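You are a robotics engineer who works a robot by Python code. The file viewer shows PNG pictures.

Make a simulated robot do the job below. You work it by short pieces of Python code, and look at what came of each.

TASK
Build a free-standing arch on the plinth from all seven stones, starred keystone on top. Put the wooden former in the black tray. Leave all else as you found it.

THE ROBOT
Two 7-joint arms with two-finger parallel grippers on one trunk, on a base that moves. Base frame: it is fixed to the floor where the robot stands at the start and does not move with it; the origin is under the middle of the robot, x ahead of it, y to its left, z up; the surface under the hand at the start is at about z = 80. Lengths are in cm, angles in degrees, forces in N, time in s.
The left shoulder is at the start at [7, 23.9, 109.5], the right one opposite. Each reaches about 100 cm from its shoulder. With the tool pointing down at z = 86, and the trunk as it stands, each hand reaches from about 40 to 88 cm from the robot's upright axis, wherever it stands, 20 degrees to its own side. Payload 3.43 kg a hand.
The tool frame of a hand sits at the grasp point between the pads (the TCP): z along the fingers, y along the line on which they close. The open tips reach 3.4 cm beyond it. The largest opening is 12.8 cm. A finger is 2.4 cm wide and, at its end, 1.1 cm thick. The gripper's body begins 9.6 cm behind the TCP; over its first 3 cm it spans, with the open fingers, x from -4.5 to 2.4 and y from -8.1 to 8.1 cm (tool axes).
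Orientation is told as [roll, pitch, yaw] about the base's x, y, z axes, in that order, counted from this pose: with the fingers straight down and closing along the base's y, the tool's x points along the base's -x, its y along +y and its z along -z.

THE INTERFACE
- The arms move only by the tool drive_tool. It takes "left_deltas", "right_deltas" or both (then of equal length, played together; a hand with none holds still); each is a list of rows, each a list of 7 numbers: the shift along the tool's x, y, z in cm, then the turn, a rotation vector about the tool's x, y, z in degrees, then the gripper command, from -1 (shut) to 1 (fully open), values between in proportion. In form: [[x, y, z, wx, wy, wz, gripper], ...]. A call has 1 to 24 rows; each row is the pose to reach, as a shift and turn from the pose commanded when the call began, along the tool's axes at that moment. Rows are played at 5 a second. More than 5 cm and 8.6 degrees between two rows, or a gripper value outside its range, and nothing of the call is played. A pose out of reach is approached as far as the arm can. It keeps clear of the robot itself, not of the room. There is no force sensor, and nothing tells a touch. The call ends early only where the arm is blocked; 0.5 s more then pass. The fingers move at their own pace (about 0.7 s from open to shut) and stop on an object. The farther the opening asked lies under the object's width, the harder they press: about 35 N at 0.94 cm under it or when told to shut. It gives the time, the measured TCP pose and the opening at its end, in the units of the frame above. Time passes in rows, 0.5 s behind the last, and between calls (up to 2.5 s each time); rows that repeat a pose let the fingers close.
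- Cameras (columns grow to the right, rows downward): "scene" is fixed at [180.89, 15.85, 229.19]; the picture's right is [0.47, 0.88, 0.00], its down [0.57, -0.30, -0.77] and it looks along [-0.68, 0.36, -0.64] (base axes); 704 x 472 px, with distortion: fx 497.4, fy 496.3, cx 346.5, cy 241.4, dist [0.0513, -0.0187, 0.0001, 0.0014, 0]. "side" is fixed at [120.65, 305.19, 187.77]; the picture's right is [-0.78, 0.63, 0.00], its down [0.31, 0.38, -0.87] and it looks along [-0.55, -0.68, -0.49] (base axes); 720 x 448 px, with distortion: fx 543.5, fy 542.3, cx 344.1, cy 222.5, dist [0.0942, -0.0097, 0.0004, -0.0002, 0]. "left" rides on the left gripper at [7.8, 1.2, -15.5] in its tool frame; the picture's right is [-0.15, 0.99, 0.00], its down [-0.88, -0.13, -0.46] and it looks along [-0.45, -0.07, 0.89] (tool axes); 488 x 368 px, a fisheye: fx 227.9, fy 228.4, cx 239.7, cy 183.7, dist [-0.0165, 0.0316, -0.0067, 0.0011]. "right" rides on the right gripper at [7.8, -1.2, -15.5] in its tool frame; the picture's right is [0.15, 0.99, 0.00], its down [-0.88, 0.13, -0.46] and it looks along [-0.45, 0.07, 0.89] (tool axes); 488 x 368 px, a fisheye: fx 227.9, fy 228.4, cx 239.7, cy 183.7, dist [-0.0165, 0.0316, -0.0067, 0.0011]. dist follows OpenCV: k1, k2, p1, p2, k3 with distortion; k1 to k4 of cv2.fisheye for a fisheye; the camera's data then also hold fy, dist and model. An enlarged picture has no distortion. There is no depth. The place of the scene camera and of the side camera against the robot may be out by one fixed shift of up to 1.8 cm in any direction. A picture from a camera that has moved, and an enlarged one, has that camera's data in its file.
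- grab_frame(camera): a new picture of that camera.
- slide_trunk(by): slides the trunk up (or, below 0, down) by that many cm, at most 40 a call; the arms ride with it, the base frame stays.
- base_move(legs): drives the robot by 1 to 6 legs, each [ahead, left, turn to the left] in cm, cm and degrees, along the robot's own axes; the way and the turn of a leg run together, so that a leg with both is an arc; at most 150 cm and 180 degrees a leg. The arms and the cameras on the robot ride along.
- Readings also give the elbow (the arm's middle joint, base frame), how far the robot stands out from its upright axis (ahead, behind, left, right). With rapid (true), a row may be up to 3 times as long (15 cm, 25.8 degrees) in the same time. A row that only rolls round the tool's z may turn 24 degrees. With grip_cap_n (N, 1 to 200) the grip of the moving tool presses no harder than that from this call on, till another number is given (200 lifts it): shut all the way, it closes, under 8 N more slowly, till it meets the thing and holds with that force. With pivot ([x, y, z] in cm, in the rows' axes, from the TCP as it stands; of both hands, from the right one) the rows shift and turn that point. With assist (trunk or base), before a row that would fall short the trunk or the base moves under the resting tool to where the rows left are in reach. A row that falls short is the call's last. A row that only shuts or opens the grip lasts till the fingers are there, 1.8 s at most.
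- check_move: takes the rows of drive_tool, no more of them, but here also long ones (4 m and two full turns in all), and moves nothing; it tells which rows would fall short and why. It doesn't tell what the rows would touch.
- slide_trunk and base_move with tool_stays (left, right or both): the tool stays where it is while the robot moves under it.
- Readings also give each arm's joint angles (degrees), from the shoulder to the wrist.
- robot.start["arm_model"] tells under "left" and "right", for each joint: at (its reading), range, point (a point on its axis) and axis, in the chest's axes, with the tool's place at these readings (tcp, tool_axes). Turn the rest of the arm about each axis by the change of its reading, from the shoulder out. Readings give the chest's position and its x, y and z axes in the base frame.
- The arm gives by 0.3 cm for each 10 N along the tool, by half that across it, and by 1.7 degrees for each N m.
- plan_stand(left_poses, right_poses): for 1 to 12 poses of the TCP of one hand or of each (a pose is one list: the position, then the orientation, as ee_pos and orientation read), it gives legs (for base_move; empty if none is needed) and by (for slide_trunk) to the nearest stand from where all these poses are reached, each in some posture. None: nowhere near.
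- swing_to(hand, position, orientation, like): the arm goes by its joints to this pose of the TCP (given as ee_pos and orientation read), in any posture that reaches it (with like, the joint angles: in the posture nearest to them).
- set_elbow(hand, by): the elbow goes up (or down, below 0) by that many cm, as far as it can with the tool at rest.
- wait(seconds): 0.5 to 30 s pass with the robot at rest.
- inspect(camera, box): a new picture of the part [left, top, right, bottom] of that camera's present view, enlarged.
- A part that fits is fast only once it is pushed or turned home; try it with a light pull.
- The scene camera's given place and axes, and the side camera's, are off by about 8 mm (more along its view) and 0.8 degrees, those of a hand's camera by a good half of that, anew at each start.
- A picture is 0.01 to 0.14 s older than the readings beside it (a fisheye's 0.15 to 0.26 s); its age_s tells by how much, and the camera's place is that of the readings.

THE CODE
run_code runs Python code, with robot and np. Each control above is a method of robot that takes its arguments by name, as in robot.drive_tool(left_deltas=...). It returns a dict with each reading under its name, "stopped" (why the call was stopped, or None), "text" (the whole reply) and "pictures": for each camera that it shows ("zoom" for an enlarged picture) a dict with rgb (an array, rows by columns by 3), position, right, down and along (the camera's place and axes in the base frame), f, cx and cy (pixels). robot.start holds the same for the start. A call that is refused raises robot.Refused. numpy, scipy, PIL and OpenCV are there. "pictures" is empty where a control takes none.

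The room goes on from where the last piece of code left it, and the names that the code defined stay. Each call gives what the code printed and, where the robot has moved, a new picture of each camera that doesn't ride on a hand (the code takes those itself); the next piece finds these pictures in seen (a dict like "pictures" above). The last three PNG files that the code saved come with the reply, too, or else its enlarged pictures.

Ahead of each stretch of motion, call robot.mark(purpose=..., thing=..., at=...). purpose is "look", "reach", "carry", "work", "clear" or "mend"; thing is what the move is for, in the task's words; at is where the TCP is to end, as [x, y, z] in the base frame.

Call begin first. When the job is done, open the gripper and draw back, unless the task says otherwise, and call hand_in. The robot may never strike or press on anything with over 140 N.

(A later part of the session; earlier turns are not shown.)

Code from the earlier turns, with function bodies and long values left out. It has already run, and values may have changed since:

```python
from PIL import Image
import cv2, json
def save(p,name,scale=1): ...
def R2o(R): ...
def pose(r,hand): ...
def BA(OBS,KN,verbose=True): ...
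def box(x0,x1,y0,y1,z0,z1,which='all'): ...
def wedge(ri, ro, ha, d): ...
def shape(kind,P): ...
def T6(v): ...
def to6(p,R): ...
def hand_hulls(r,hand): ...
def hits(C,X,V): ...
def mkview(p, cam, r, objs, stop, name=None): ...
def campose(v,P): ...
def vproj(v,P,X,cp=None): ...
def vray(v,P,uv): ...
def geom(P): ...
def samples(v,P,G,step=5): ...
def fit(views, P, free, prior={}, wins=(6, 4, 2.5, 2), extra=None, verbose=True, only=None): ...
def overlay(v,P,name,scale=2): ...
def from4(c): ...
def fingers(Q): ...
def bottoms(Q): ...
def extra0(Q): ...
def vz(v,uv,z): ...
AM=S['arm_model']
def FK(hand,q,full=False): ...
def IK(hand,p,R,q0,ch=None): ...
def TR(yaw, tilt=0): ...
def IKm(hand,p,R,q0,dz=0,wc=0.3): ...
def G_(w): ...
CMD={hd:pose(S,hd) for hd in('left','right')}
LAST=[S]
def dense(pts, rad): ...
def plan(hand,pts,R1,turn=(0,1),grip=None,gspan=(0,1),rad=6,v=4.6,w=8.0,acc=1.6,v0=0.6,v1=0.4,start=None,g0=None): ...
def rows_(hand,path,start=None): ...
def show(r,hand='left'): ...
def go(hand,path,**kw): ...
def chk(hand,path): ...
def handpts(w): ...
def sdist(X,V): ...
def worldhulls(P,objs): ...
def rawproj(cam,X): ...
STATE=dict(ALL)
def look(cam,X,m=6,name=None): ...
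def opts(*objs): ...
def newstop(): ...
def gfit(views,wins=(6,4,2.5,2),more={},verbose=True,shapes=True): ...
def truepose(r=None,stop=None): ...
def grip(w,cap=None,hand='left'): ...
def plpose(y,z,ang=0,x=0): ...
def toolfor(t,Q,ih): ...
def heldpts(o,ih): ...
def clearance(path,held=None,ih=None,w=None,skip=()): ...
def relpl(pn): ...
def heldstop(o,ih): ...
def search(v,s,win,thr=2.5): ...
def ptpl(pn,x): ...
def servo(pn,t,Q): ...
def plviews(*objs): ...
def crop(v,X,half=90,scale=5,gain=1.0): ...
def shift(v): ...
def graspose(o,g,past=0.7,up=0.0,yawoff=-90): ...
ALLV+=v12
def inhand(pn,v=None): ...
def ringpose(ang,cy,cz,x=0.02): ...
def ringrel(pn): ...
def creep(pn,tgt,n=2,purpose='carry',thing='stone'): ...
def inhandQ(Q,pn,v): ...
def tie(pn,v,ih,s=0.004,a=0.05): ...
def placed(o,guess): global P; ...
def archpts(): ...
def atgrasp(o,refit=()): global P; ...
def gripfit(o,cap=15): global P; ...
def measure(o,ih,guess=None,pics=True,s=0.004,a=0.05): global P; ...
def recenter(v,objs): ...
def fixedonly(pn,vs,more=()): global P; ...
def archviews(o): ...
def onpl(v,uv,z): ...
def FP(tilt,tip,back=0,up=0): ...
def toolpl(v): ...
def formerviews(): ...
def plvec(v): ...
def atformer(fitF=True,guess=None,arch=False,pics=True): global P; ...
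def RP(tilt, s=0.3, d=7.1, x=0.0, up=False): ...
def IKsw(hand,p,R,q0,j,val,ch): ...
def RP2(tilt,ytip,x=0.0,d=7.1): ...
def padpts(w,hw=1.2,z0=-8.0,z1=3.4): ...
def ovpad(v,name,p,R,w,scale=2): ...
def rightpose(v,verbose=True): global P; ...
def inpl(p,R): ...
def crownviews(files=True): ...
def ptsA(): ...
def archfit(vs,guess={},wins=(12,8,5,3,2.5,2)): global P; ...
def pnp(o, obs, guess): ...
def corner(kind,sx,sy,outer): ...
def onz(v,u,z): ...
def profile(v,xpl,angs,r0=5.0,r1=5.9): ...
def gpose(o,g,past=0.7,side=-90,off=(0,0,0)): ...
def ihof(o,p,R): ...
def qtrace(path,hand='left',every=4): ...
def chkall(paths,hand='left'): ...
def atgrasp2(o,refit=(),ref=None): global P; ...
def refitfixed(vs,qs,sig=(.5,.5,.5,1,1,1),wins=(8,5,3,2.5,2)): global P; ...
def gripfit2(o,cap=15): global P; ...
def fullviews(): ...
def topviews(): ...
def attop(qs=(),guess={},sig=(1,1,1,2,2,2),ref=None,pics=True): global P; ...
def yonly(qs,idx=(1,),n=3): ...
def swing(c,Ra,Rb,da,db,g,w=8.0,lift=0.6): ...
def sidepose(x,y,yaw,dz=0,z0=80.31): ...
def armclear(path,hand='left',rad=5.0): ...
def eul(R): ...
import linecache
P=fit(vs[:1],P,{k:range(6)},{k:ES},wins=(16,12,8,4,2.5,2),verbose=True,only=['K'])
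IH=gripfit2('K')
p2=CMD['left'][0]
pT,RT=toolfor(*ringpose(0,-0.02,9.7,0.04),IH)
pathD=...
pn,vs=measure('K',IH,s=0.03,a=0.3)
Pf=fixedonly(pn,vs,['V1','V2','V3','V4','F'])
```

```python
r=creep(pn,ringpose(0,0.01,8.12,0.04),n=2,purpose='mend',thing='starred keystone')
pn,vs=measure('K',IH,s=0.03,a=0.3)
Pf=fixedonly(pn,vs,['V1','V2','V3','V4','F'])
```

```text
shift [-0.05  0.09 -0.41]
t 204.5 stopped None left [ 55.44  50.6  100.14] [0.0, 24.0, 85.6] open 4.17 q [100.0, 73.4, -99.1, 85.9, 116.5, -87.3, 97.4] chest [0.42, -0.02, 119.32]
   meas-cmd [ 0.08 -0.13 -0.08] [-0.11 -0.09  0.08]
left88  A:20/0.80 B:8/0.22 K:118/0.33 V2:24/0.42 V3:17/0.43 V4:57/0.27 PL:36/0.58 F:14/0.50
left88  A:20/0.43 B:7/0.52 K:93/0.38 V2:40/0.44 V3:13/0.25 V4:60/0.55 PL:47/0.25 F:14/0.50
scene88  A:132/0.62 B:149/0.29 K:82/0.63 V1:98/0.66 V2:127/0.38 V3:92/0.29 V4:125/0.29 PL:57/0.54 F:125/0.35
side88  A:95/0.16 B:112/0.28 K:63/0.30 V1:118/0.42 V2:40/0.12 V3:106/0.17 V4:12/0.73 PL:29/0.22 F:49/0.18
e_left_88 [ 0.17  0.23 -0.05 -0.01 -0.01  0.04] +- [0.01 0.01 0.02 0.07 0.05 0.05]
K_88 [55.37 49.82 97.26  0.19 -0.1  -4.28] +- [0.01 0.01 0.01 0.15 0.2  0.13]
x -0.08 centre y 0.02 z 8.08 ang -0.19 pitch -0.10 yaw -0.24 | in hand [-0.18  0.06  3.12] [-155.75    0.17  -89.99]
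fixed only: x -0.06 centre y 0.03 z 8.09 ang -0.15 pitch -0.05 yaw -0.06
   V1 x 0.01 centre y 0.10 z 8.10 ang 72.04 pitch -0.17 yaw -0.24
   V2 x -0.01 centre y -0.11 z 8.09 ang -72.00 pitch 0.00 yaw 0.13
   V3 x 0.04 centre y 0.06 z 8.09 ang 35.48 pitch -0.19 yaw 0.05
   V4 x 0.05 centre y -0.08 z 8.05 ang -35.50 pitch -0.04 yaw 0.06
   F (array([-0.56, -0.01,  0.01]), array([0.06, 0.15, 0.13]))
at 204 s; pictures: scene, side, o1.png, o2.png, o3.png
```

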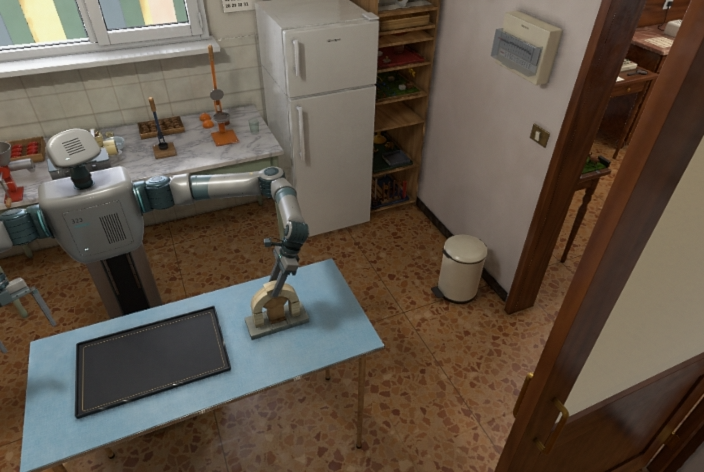

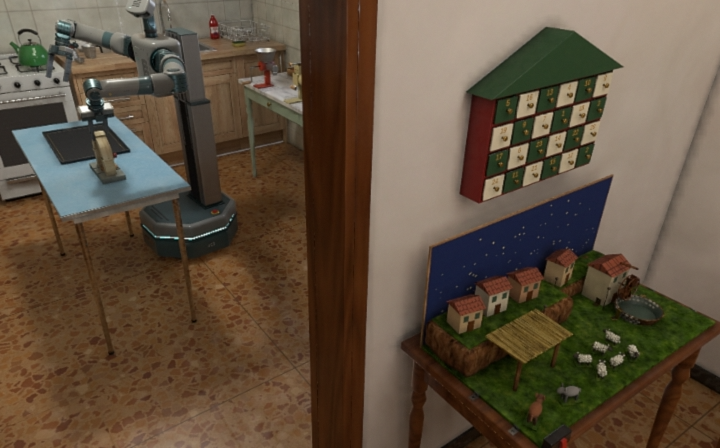

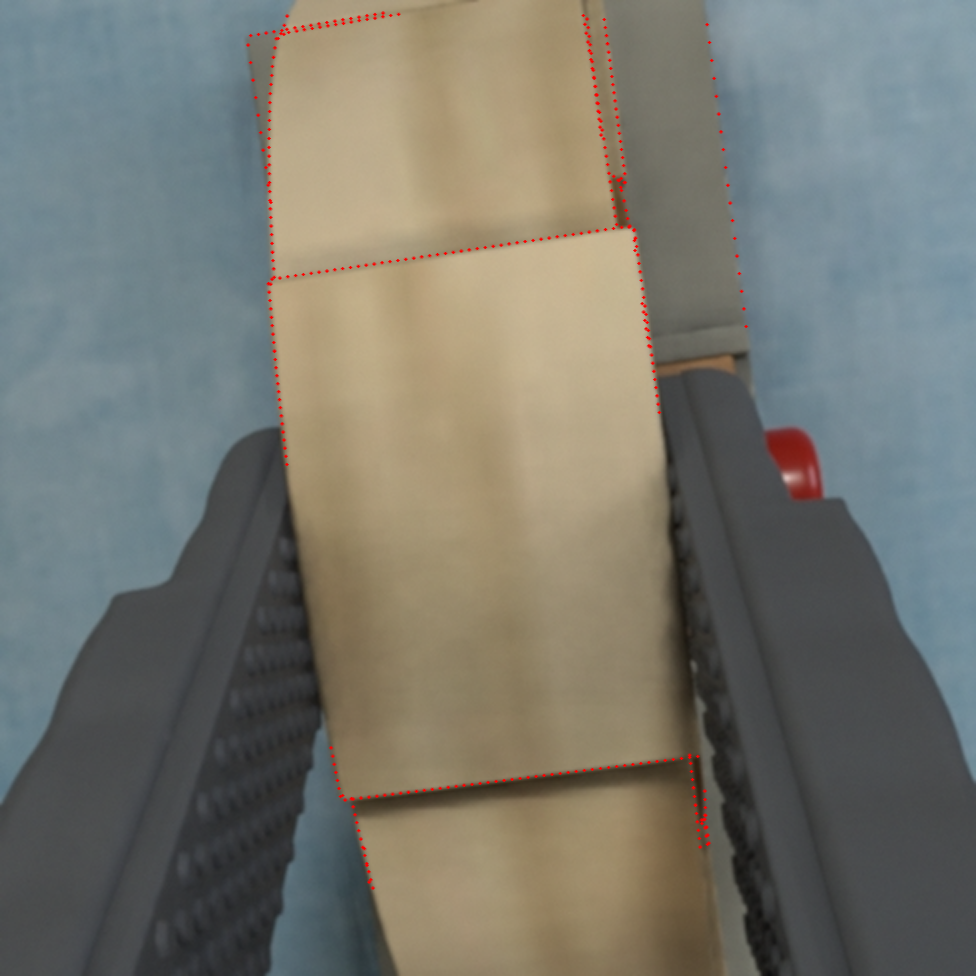

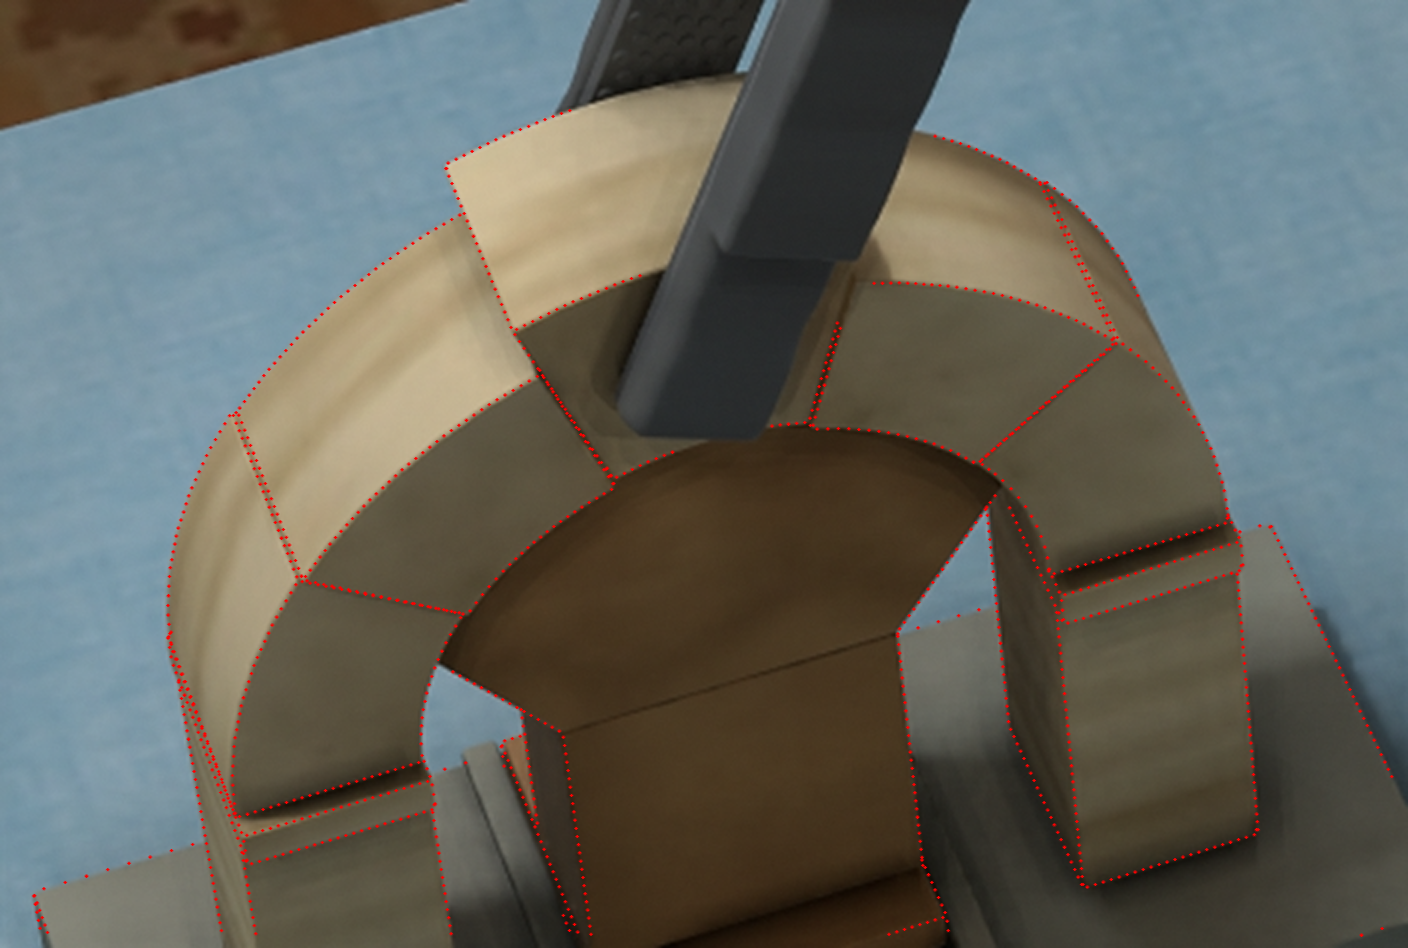

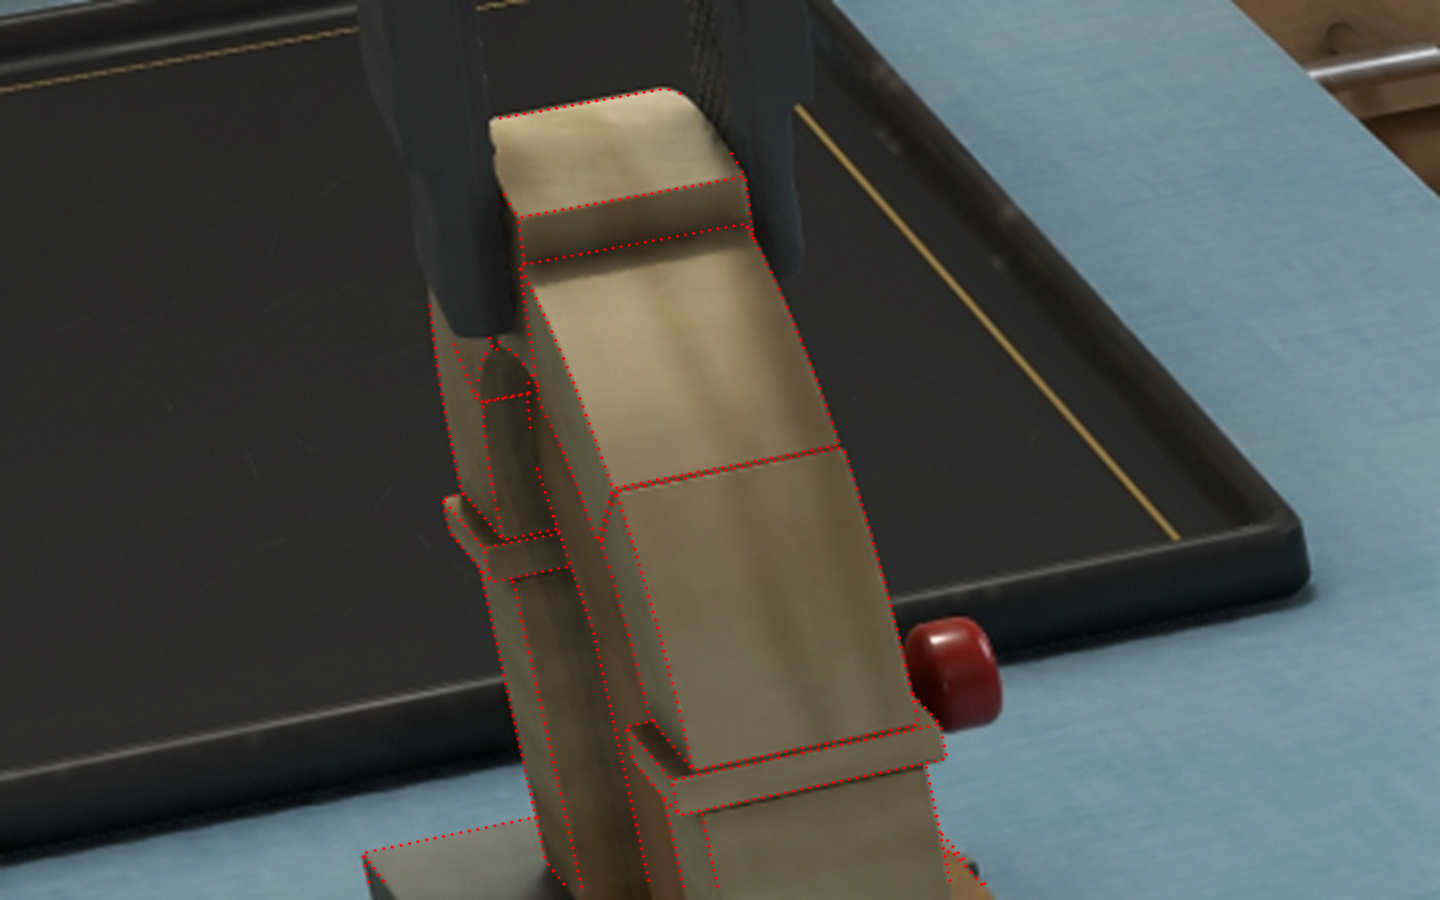

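```python
pe,R=CMD['left']
robot.mark(purpose='clear',thing='starred keystone',at=[float(x) for x in pe])
r=grip(6.0)
vs=placed('K',ringpose(0,0.0,8.05,-0.05));Pf=fixedonly('K_s',vs,['V1','V2','V3','V4','F','A','B'])
save(vs[2]['rgb'] if 'rgb' in vs[2] else vs[2]['img'],'o3.png') if False else None
print(vs[2].keys())
```

```text
t 205.2 stopped None left [ 55.49  50.59 100.12] [0.1, 24.0, 85.6] open 5.99 q [99.9, 73.3, -99.1, 85.7, 116.5, -87.4, 97.3] chest [0.41, -0.02, 119.32]
   meas-cmd [ 0.13 -0.14 -0.1 ] [-0.1  -0.    0.04]
left89  A:17/0.67 B:7/0.73 K:176/0.23 V2:8/0.33 V3:17/0.74 V4:39/0.25 PL:32/0.29 F:72/0.46
left89  A:20/0.44 B:5/2.12 K:138/0.22 V2:40/0.74 V3:13/0.63 V4:60/0.31 PL:50/0.30 F:57/0.44
scene89  A:129/0.70 B:150/0.30 K:85/0.29 V1:97/0.64 V2:126/0.41 V3:82/0.33 V4:125/0.39 PL:57/0.54 F:125/0.33
side89  A:98/0.16 B:113/0.27 K:96/0.34 V1:119/0.30 V2:35/0.14 V3:104/0.16 V4:28/0.84 PL:30/0.24 F:48/0.21
e_left_89 [ 0.2   0.19  0.13  0.15  0.02 -0.01] +- [0.01 0.01 0.02 0.06 0.05 0.05]
K_s [55.38 49.84 97.23  0.02 -0.27 -4.04] +- [0.01 0.01 0.01 0.19 0.2  0.09]
x -0.07 centre y 0.01 z 8.04 ang -0.02 pitch -0.27 yaw 0.00
fixed only: x -0.06 centre y 0.01 z 8.06 ang 0.01 pitch -0.15 yaw 0.11
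   V1 x 0.01 centre y 0.10 z 8.11 ang 72.10 pitch -0.13 yaw -0.23
   V2 x -0.01 centre y -0.12 z 8.09 ang -72.00 pitch 0.00 yaw 0.12
   V3 x 0.04 centre y 0.06 z 8.08 ang 35.45 pitch -0.20 yaw 0.03
   V4 x 0.09 centre y -0.09 z 8.09 ang -35.51 pitch -0.04 yaw 0.06
   F (array([-0.57, -0.01,  0.  ]), array([0.06, 0.16, 0.13]))
   A (array([-0.03, -7.15,  8.01]), array([ 0.01, -0.01,  0.13]))
   B (array([0.06, 7.2 , 8.02]), array([-0.04, -0.09,  0.3 ]))
dict_keys(['p', 'cam', 'r', 'objs', 'stop', 'im', 'name', 'R', 'C', 'lin', 'gam'])
at 205 s; pictures: scene, side, o1.png, o2.png
```

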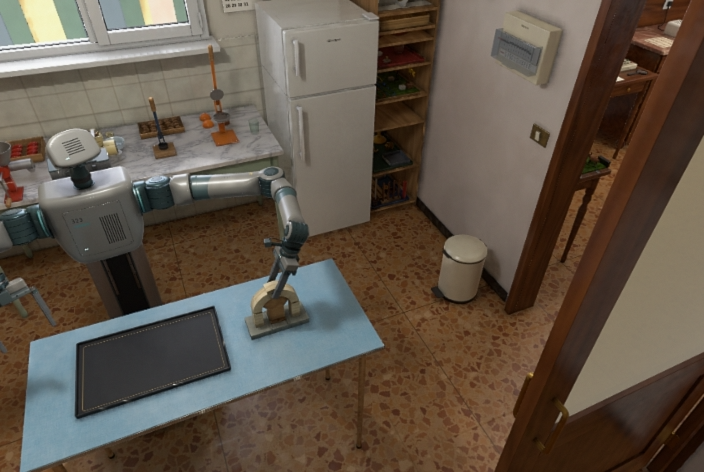

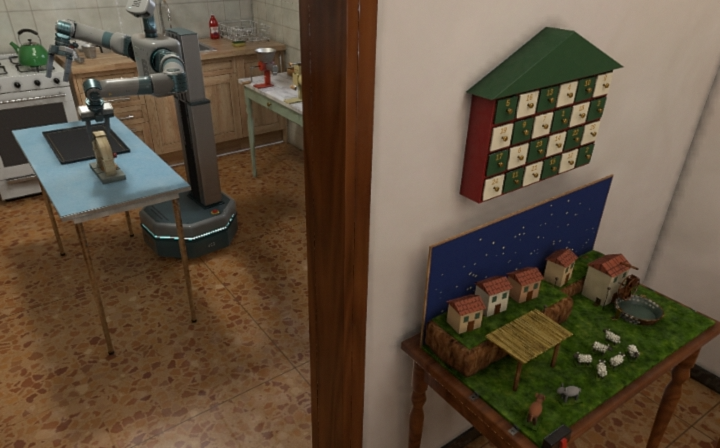

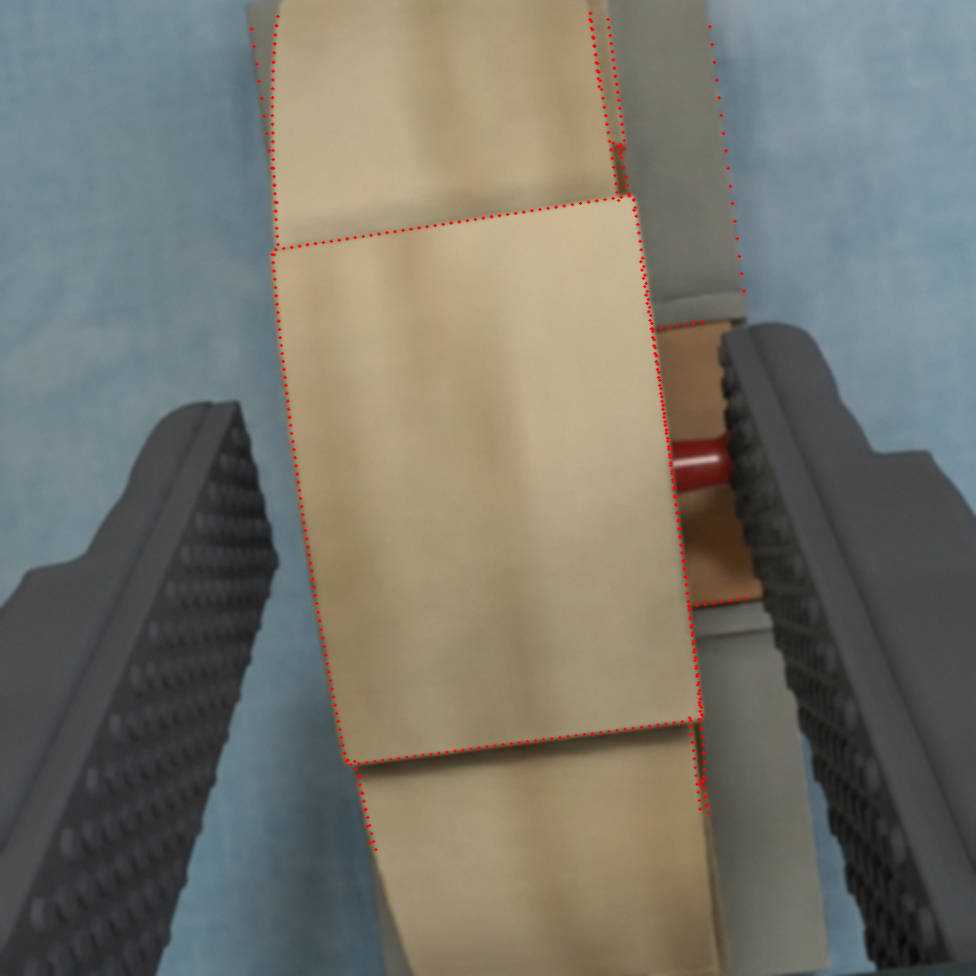

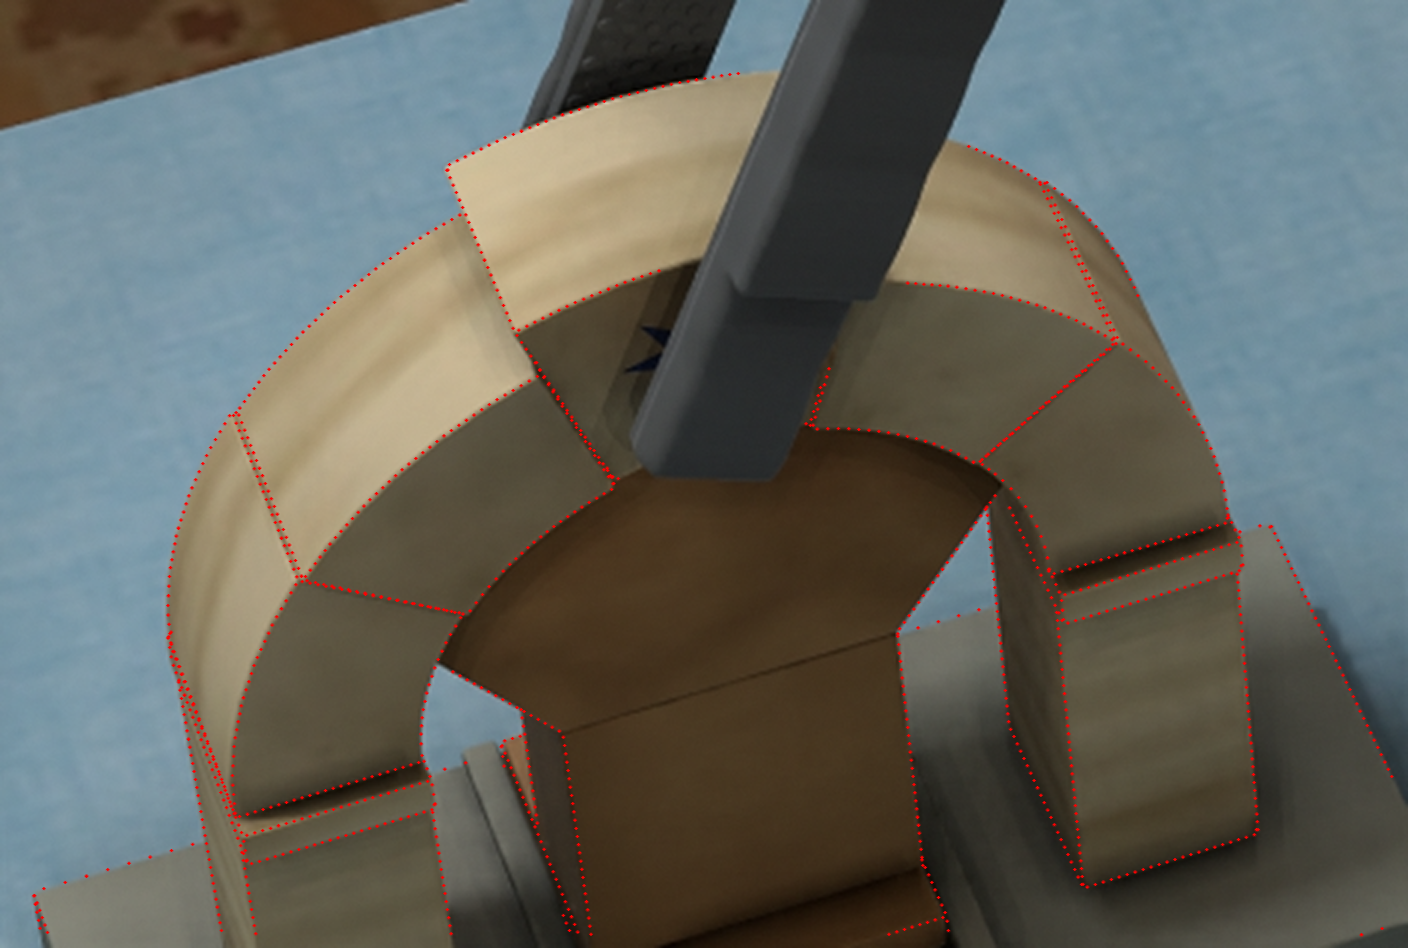

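```python
for q in('V1','V2','V3','V4','A','B'): P[STATE[q]]=Pf[STATE[q]]
ks=[k for k in linecache.cache if k.startswith('code')]
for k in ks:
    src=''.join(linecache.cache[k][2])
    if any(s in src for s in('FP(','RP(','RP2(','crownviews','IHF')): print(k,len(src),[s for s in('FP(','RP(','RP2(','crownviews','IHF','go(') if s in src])
```

```text
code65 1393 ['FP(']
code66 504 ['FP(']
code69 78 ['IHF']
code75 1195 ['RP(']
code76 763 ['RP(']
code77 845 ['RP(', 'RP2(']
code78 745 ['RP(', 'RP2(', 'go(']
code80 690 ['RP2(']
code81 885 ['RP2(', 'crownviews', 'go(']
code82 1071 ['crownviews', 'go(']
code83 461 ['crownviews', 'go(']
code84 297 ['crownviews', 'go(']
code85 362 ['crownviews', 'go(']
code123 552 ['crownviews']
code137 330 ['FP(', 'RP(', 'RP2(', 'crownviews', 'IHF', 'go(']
at 205 s; pictures: none, as the robot has not moved
```

```python
print([(v['stop'],v['cam']) for v in ALLV if v['cam']=='left' and 36<=v['stop']<=53])
a=[v for v in ALLV if v['cam']=='left' and v['stop']==39]
b=[v for v in ALLV if v['cam']=='left' and v['stop']==51]
Image.fromarray(cv2.resize(a[0]['p']['rgb'],None,fx=2,fy=2,interpolation=cv2.INTER_CUBIC)).save('o1.png')
Image.fromarray(cv2.resize(a[1]['p']['rgb'],None,fx=2,fy=2,interpolation=cv2.INTER_CUBIC)).save('o2.png')
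c=[v for v in ALLV if v['cam']=='side' and v['stop']==51]
Image.fromarray(cv2.resize(c[0]['p']['rgb'],None,fx=2,fy=2,interpolation=cv2.INTER_CUBIC)).save('o3.png')
```

```text
[(36, 'left'), (36, 'left'), (37, 'left'), (37, 'left'), (38, 'left'), (38, 'left'), (39, 'left'), (39, 'left'), (40, 'left'), (40, 'left'), (41, 'left'), (41, 'left'), (42, 'left'), (42, 'left'), (43, 'left'), (43, 'left'), (51, 'left'), (51, 'left'), (52, 'left'), (52, 'left'), (53, 'left')]
at 205 s; pictures: o1.png, o2.png, o3.png
```

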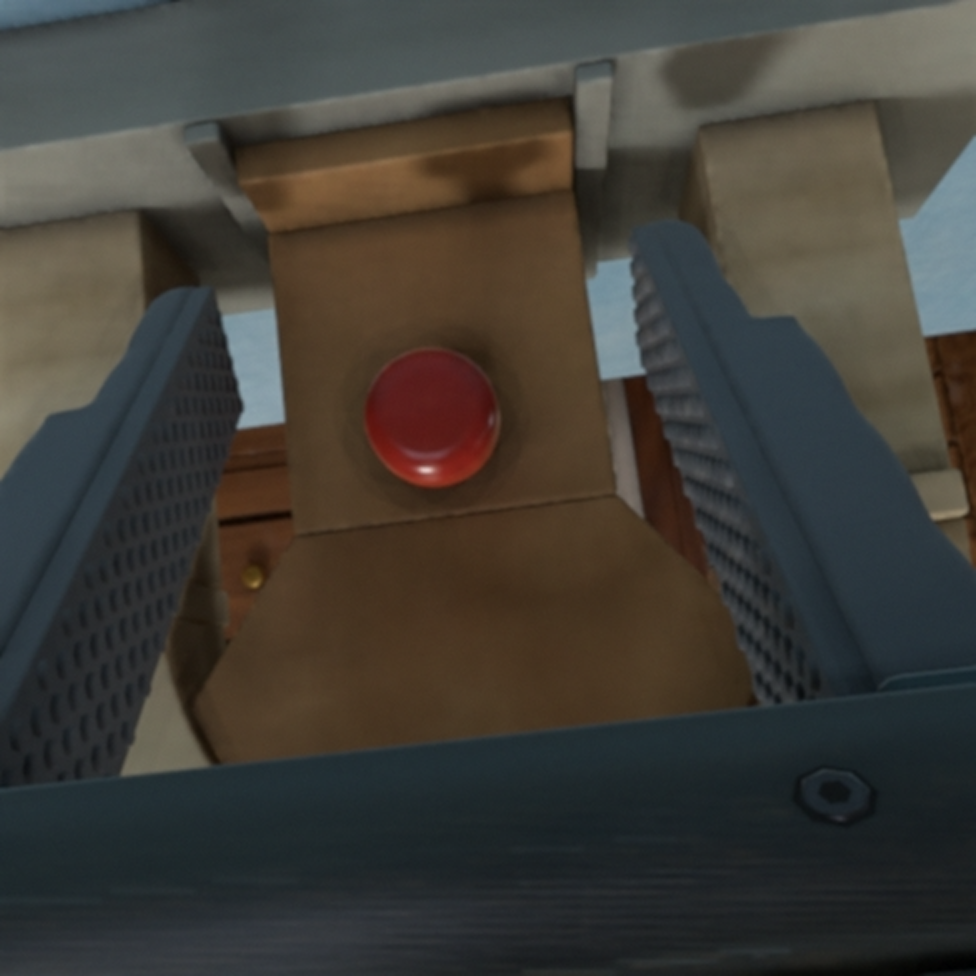

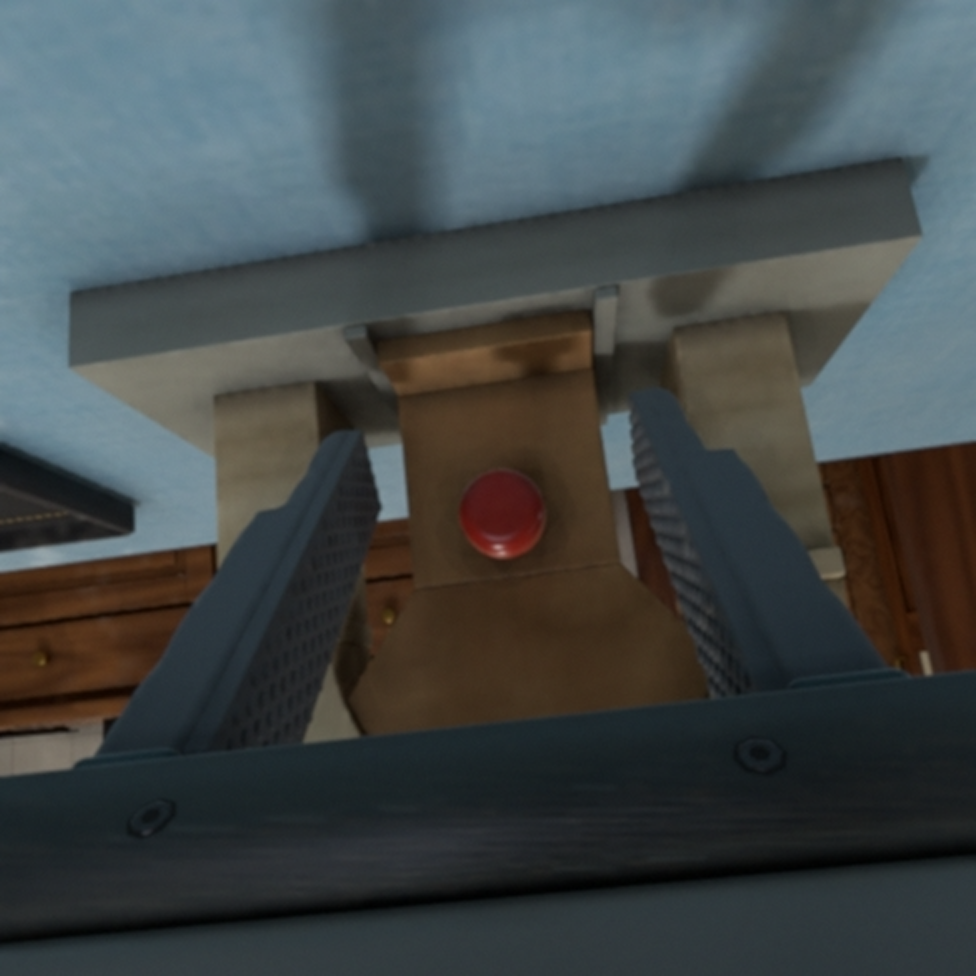

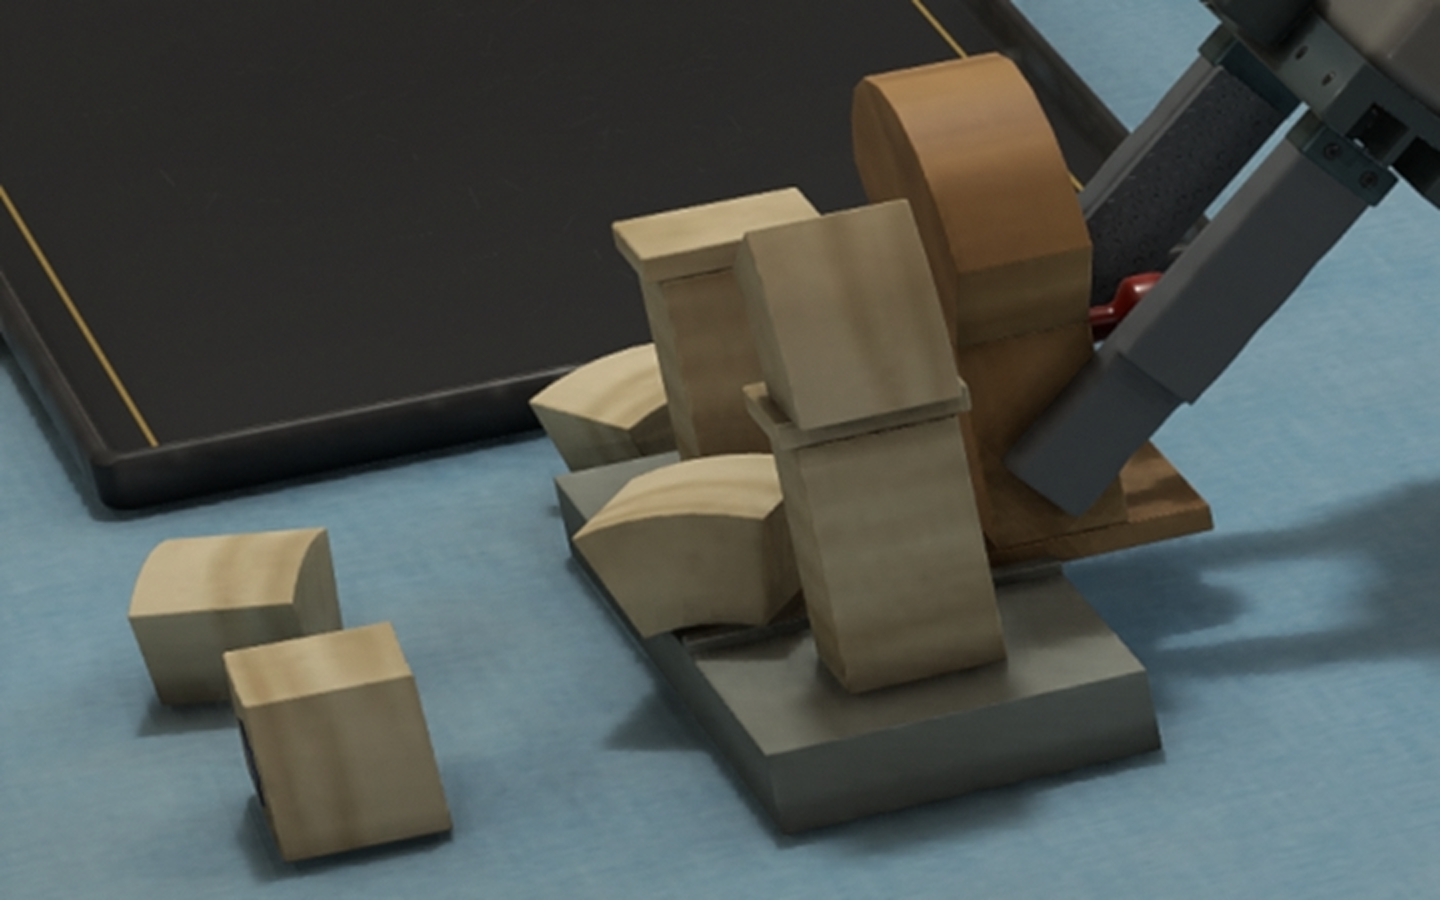

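```python
def sim2d(mu,spread=0.1,kz=0.0,pier=7.17,T=0.6,hang=36.0,hin=0.0):
    def wedge(r0,r1,a,c):
        t=np.radians(np.linspace(a-18,a+18,7));return np.r_[np.c_[r1*np.sin(t),r1*np.cos(t)],np.c_[r0*np.sin(t[::-1]),r0*np.cos(t[::-1])]]+c
    def props(V):
        x,y=V.T;x2,y2=np.roll(x,-1),np.roll(y,-1);cr=x*y2-x2*y;A=cr.sum()/2;c=np.array([((x+x2)*cr).sum(),((y+y2)*cr).sum()])/(6*A)
        I=(cr*(x*x+x*x2+x2*x2+y*y+y*y2+y2*y2)).sum()/12-A*c@c;return abs(A),c,abs(I)
    sl=np.array([np.sin(np.radians(54)),np.cos(np.radians(54))])
    B=[];Fa=[]
    for s in(-1,1):
        pass
    polys=[np.array([[-pier-1.63,-8],[-pier+1.63,-8],[-pier+1.63,0],[-pier-1.63,0]]),wedge(5.46,8.68,-72,[-spread,0]),wedge(5.46,8.68,-36,np.array([-spread,0])-hin*sl*[-1,1]),
           wedge(5.46,9.7,0,[0,0]),wedge(5.46,8.68,36,np.array([spread,0])-hin*sl),wedge(5.46,8.68,72,[spread,0]),np.array([[pier-1.63,-8],[pier+1.63,-8],[pier+1.63,0],[pier-1.63,0]])]
    # key: seat height for closed joints plus kz
    hc=np.array([spread,0])-hin*sl;seat=hc[1]-hc[0]/np.tan(np.radians(18));polys[3]=polys[3]+[0.003,seat+kz]
    pr=[props(V) for V in polys];m=np.array([p[0] for p in pr]+[1e12]);I=np.array([p[2] for p in pr]+[1e12]);c=np.array([p[1] for p in pr]+[[0,0]],float)
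    L=lambda i:(polys[i][0],polys[i][-1]);Rr=lambda i:(polys[i][6],polys[i][7])
    J=[(7,(np.array([-12.,-8]),np.array([0.,-8])),0,(polys[0][0],polys[0][1])),(0,(polys[0][3],polys[0][2]),1,L(1)),(1,Rr(1),2,L(2)),(2,Rr(2),3,L(3)),(3,Rr(3),4,L(4)),(4,Rr(4),5,L(5)),(5,Rr(5),6,(polys[6][2],polys[6][3])),(7,(np.array([0.,-8]),np.array([12.,-8])),6,(polys[6][0],polys[6][1]))]
    a_,b_,pt,e0,e1,nn=[],[],[],[],[],[]
    for i,fi,j,fj in J:
        for (u,fu,w,fw) in((i,fi,j,fj),(j,fj,i,fi)):
            if u==7: continue
            for p in fu:
                d=fw[1]-fw[0];n=np.array([-d[1],d[0]]);n=n/np.linalg.norm(n)
                if n@(c[u]-fw[0])<0:n=-n
                a_.append(u);b_.append(w);pt.append(p-c[u]);e0.append(fw[0]-c[w]);e1.append(fw[1]-c[w]);nn.append(n)
    a_,b_=np.array(a_),np.array(b_);cx=lambda A:np.array(A)@[1,1j];pt,e0,e1,nn=map(cx,(pt,e0,e1,nn));x=cx(c);v=np.zeros(8,complex);th=np.zeros(8);om=np.zeros(8);st=np.zeros(len(a_));x0=x.copy()
    k=2e7;cd=8e3;dt=1e-4;worst=0
    for it in range(int(T/dt)):
        E=np.exp(1j*th);ra=pt*E[a_];p=x[a_]+ra;n=nn*E[b_];q0=x[b_]+e0*E[b_];d=(e1-e0)*E[b_];u=((p-q0)*d.conj()).real/abs(d)**2;pen=-((p-q0)*n.conj()).real
        act=(pen>0)&(pen<0.2)&(u>-0.005)&(u<1.005);rb=p-x[b_];vr=v[a_]+1j*om[a_]*ra-v[b_]-1j*om[b_]*rb;t=1j*n;vn=(vr*n.conj()).real;vt=(vr*t.conj()).real
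        N=np.where(act,np.maximum(k*pen-cd*vn,0),0);st=np.clip(st+vt*dt,-mu*N/k,mu*N/k);Ft=np.clip(-k*st-0.5*cd*vt,-mu*N,mu*N);F=N*n+Ft*t
        f=np.zeros(8,complex);tq=np.zeros(8);np.add.at(f,a_,F);np.add.at(f,b_,-F);np.add.at(tq,a_,(ra.conj()*F).imag);np.add.at(tq,b_,-(rb.conj()*F).imag)
        v[:7]+=dt*(f[:7]/m[:7]-981j);om[:7]+=dt*tq[:7]/I[:7];x+=dt*v;th+=dt*om;worst=max(worst,(x0[3]-x[3]).imag)
        if worst>3: return 'falls'
    return '%.2f'%worst
import time;t0=time.time()
for mu in(0.3,0.35,0.4,0.45,0.5,0.6,0.8):
    print(mu,'ideal',sim2d(mu,0,0.0),'now',sim2d(mu,0.1,0.05,hin=0.07),'now+0.15',sim2d(mu,0.1,0.15,hin=0.07),'first',sim2d(mu,0.2,0.35,hin=0.05),round(time.time()-t0))
```

```text
0.3 ideal falls now falls now+0.15 falls first falls 1
0.35 ideal 1.09 now 1.12 now+0.15 1.90 first falls 3
0.4 ideal 0.05 now 0.13 now+0.15 0.27 first 0.60 7
0.45 ideal 0.04 now 0.10 now+0.15 0.23 first 0.51 10
0.5 ideal 0.03 now 0.09 now+0.15 0.22 first 0.48 13
0.6 ideal 0.03 now 0.09 now+0.15 0.22 first 0.47 16
0.8 ideal 0.02 now 0.07 now+0.15 0.19 first 0.41 19
at 205 s; pictures: none, as the robot has not moved
```

```python
print('left',np.array(AM['left']['range']).round(0).tolist());print('right',np.array(AM['right']['range']).round(0).tolist())
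ch=np.array(LAST[0]['chest position'])
r39=[v for v in ALLV if v['stop']==43][0]['r'];print('first pull left q',r39['left_joint angles'],r39['left_elbow'])
v51=[v for v in ALLV if v['stop']==51][0]['r'];print('51 left q',v51['left_joint angles'],v51['left_elbow'],v51['right_joint angles'],v51['right_elbow'])
qL=np.array(r39['left_joint angles'])
for sh in[(0,0),(0,6),(-3,6),(-2,8),(-3,9),(0,9)]:
    c=ch+[sh[0],sh[1],0];(p,R),s=RP2(84,4.7,0,7.35)
    q=np.array([66,-22,-92,52,0,10,70.])
    best=max((IKsw('right',p,R,q,2,v3,c)[0] for v3 in [-105,-98,-92,-86,-80]),key=lambda a:a[1])
    out=[]
    for back in(0,4,9.5):
        pf,Rf=FP(50,(-0.26,2.8),back,2 if back>5 else 0);qq,e=IK('left',pf,Rf,qL,c);out.append((np.round(qq).tolist(),round(e,2)))
    print(sh,'right',np.round(best),'\n    left',out)
lp=[list(FP(50,(-0.26,2.8),b,u)[0])+list(R2o(FP(50,(0,0))[1])) for b,u in[(0,0),(4,1.2),(9.5,2)]]
(p,R),s=RP2(84,4.7,0,7.35);(p1,_),s=RP2(84,7,0,7.35)
print(robot.plan_stand(left_poses=[[float(x) for x in a] for a in lp],right_poses=[[float(x) for x in list(pp)+list(R2o(R))] for pp in(p,p1)])['text'])
```

```text
left [[-66.0, 170.0], [-23.0, 147.0], [-147.0, 147.0], [2.0, 144.0], [-164.0, 164.0], [-115.0, 115.0], [-172.0, 172.0]]
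right [[-66.0, 170.0], [-23.0, 147.0], [-147.0, 147.0], [2.0, 144.0], [-164.0, 164.0], [-115.0, 115.0], [-172.0, 172.0]]
first pull left q [116.0, 92.1, -147.0, 124.1, 17.4, -31.1, 71.1] [8.21, 66.91, 117.24]
51 left q [90.7, 97.9, -124.1, 128.9, 13.4, -30.4, 71.8] [3.94, 66.96, 117.61] [104.7, 63.9, -83.1, 137.7, 88.7, -84.0, 55.4] [27.97, -60.72, 125.38]
(0, 0) right [ 68. -25. -92.  48. -12.  12.  81.] 
    left [([116.0, 92.0, -147.0, 124.0, 19.0, -31.0, 70.0], np.float64(0.0)), ([111.0, 100.0, -141.0, 128.0, 22.0, -32.0, 61.0], np.float64(0.0)), ([100.0, 109.0, -128.0, 134.0, 28.0, -32.0, 52.0], np.float64(0.0))]
(0, 6) right [ 68. -14. -92.  64. -22.   6.  91.] 
    left [([109.0, 84.0, -145.0, 130.0, 7.0, -40.0, 88.0], np.float64(0.0)), ([111.0, 91.0, -147.0, 135.0, 7.0, -41.0, 81.0], np.float64(0.0)), ([110.0, 105.0, -140.0, 142.0, 17.0, -42.0, 64.0], np.float64(0.0))]
(-3, 6) right [ 69. -16. -92.  57. -12.  12.  82.] 
    left [([107.0, 80.0, -142.0, 126.0, 8.0, -39.0, 90.0], np.float64(0.0)), ([111.0, 86.0, -147.0, 131.0, 7.0, -40.0, 86.0], np.float64(0.0)), ([114.0, 100.0, -144.0, 139.0, 17.0, -42.0, 68.0], np.float64(0.0))]
(-2, 8) right [ 69. -12. -92.  64. -16.   9.  86.] 
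    left [([105.0, 79.0, -141.0, 129.0, 6.0, -43.0, 92.0], np.float64(0.0)), ([108.0, 84.0, -146.0, 134.0, 4.0, -44.0, 90.0], np.float64(0.0)), ([115.0, 98.0, -147.0, 142.0, 12.0, -46.0, 73.0], np.float64(0.0))]
(-3, 9) right [ 70. -11. -92.  64. -14.  10.  84.] 
    left [([103.0, 76.0, -139.0, 129.0, 6.0, -44.0, 94.0], np.float64(0.0)), ([106.0, 81.0, -143.0, 134.0, 3.0, -46.0, 92.0], np.float64(0.0)), ([113.0, 94.0, -147.0, 142.0, 9.0, -47.0, 79.0], np.float64(0.0))]
(0, 9) right [ 68. -10. -92.  70. -30.   5.  99.] 
    left [([105.0, 80.0, -142.0, 133.0, 4.0, -46.0, 93.0], np.float64(0.0)), ([108.0, 86.0, -147.0, 138.0, 1.0, -47.0, 90.0], np.float64(0.0)), ([113.0, 100.0, -147.0, 144.0, 10.0, -46.0, 72.0], np.float64(0.51))]
legs: [[0.0, 7.5, 0.0], [0.0, 0.0, 15.0]]
by: -10.0
at 205 s; pictures: scene, side
```

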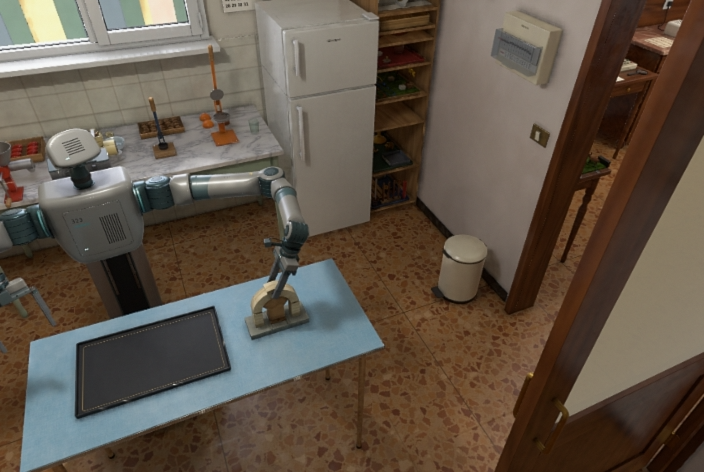

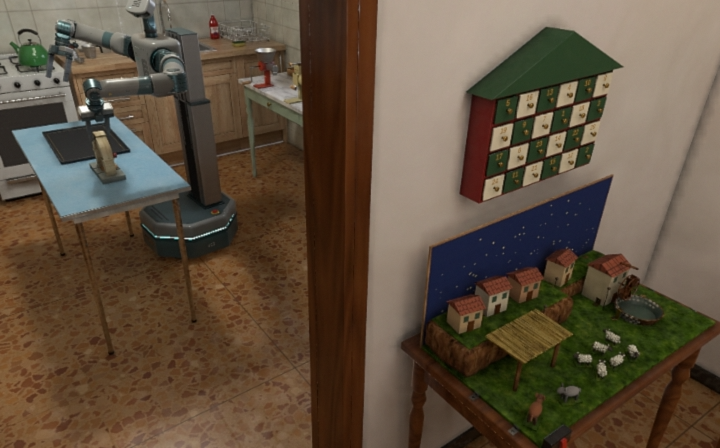

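```python
pe,R=CMD['left'];Fx=relpl(STATE['F'])[0][0]
pF,RF=FP(50,(0.3+Fx,2.8));pH,_=FP(50,(0.3+Fx,2.8),4.0,1.2)
path=plan('left',[pe-R[:,2]*7.5,[43.0,52,104],pH+[-3.5,0.25,2.5],pH],RF,turn=(0.2,0.85),grip=G_(6.9),gspan=(0.3,0.7),rad=[3.5,7,3],v=4,acc=1.2,v0=0.5,v1=0.2)
clearance(path);chk('left',path);armclear(path);qtrace(path,every=3)
```

```text
21 rows K:0.8/z97.6 K:0.8/z99.6 K:3.0/z102.4 K:3.4/z102.4 K:3.1/z101.8 K:2.9/z101.3 K:2.6/z100.8 K:2.4/z100.2 K:2.8/z99.2 K:3.6/z98.2 K:4.2/z97.1 F:4.5/z95.9 F:4.7/z94.8 F:4.9/z93.6 F:4.9/z92.5 F:3.4/z91.2 F:2.7/z89.6 F:2.3/z87.5 F:2.3/z86.1 F:1.6/z85.4 F:1.1/z85.1
21 rows: every row is in reach
arm clearance [9.0, 11.0, 14.0, 15.0, 15.0, 15.0, 15.0, 15.0, 15.0, 15.0, 15.0, 15.0, 14.0, 14.0, 14.0, 13.0, 13.0, 11.0, 10.0, 8.0, 8.0]
0 [ 55.4  51.2 101.2] [100.  73. -99.  84. 117. -89.  96.] 0.0 elbow [ 23.  64. 122.] wrist [ 56.  61. 123.]
3 [ 52.4  53.3 106.3] [106.  77. -97.  88. 113. -95.  94.] 0.0 elbow [ 19.  65. 123.] wrist [ 52.  62. 128.]
6 [ 47.9  52.7 105.1] [108.  86. -95. 108. 102. -90.  84.] 0.0 elbow [ 13.  66. 121.] wrist [ 44.  57. 128.]
9 [ 44.9  52.1 102.8] [107.  95. -96. 123.  89. -81.  73.] 0.0 elbow [  7.  67. 119.] wrist [ 37.  53. 125.]
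12 [43.9 51.5 99.3] [ 104.  103. -102.  134.   72.  -67.   60.] 0.0 elbow [  1.  66. 117.] wrist [ 32.  52. 119.]
15 [44.4 51.  94.8] [ 101.  107. -114.  136.   51.  -46.   48.] 0.0 elbow [ -3.  65. 116.] wrist [ 28.  51. 112.]
18 [47.2 50.4 89.2] [ 105.  103. -132.  131.   29.  -33.   55.] 0.0 elbow [  1.  66. 116.] wrist [ 29.  52. 104.]
20 [48.6 50.3 88.2] [ 107.  100. -135.  129.   25.  -32.   60.] 0.0 elbow [  3.  66. 116.] wrist [ 31.  52. 103.]
at 205 s; pictures: scene, side
```

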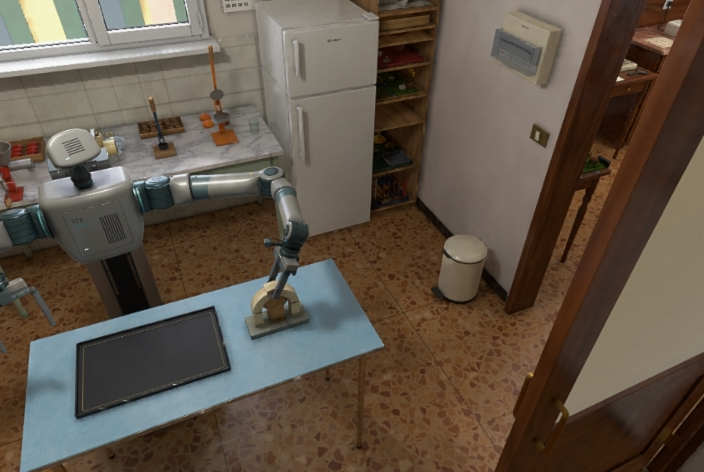

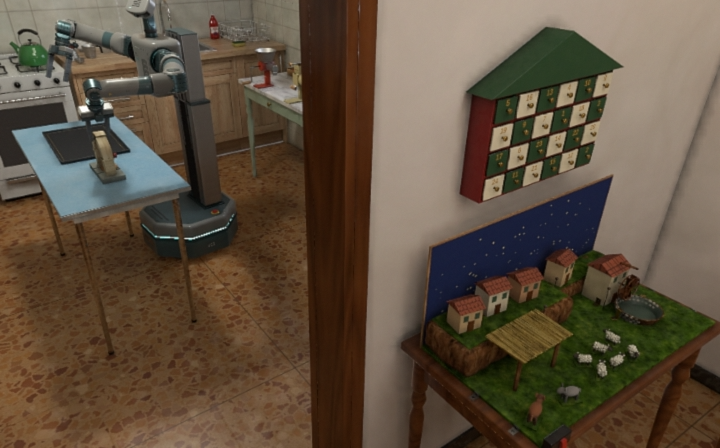

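```python
pH,_=FP(50,(0.3+Fx,2.8),5.0,1.5)
path=plan('left',[pe-R[:,2]*7.5,[42.6,52,104],pH+[-2.8,0.25,2.5],pH],RF,turn=(0.2,0.88),grip=G_(6.9),gspan=(0.3,0.7),rad=[3.5,7,3],v=4,acc=1.2,v0=0.5,v1=0.2)
clearance(path)
robot.mark(purpose='reach',thing='wooden former',at=[float(x) for x in pH])
r=go('left',path)
before={h:pose(r,h) for h in('left','right')};print(r['robot x, y, heading'])
r=robot.base_move(legs=[[-4,6,0]],tool_stays='left');LAST[0]=r;print(r['text'])
```

```text
20 rows K:0.8/z97.6 K:0.8/z99.7 K:3.1/z102.6 K:3.3/z102.4 K:3.1/z101.7 K:2.8/z101.2 K:2.6/z100.7 K:2.4/z100.0 K:3.3/z99.0 K:4.1/z97.9 F:4.6/z96.7 F:5.0/z95.5 F:5.1/z94.2 F:5.2/z93.0 F:3.9/z91.7 F:3.3/z90.2 F:2.2/z88.3 F:2.3/z86.7 F:2.3/z85.8 A:2.1/z85.4
t 209.6 stopped None left [47.71 50.25 88.45] [0.1, -50.0, -4.0] open 6.9 q [97.8, 100.8, -125.8, 130.7, 24.2, -32.4, 60.8] chest [0.48, -0.01, 119.04]
   meas-cmd [ 0.11 -0.11 -0.06] [ 0.06 -0.    0.12]
[-0.14, 0.06, -0.2]
time: 211.8
left_ee_pos: [47.54, 50.2, 88.56]
left_orientation: [0.0, -49.8, -4.1]
left_opening: 6.9
left_joint angles: [98.3, 88.5, -128.9, 133.0, 14.2, -41.8, 78.1]
left_elbow: [7.06, 72.62, 117.37]
right_ee_pos: [44.73, -20.33, 110.08]
right_orientation: [0.2, -25.1, 19.6]
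right_opening: 12.79
right_joint angles: [105.7, 63.8, -83.5, 137.5, 89.4, -84.0, 55.3]
right_elbow: [23.82, -55.07, 125.44]
trunk travel left (down, up): [-67.2, 26.8]
robot x, y, heading: [-4.27, 5.9, 0.1]
stands out: [55.4, 29.9, 74.2, 67.9]
chest position: [-3.74, 6.06, 119.07]
chest axes: [[1.0, 0.0001, -0.0027], [-0.0001, 1.0, -0.0002], [0.0027, 0.0002, 1.0]]
at 212 s; pictures: scene, side
```

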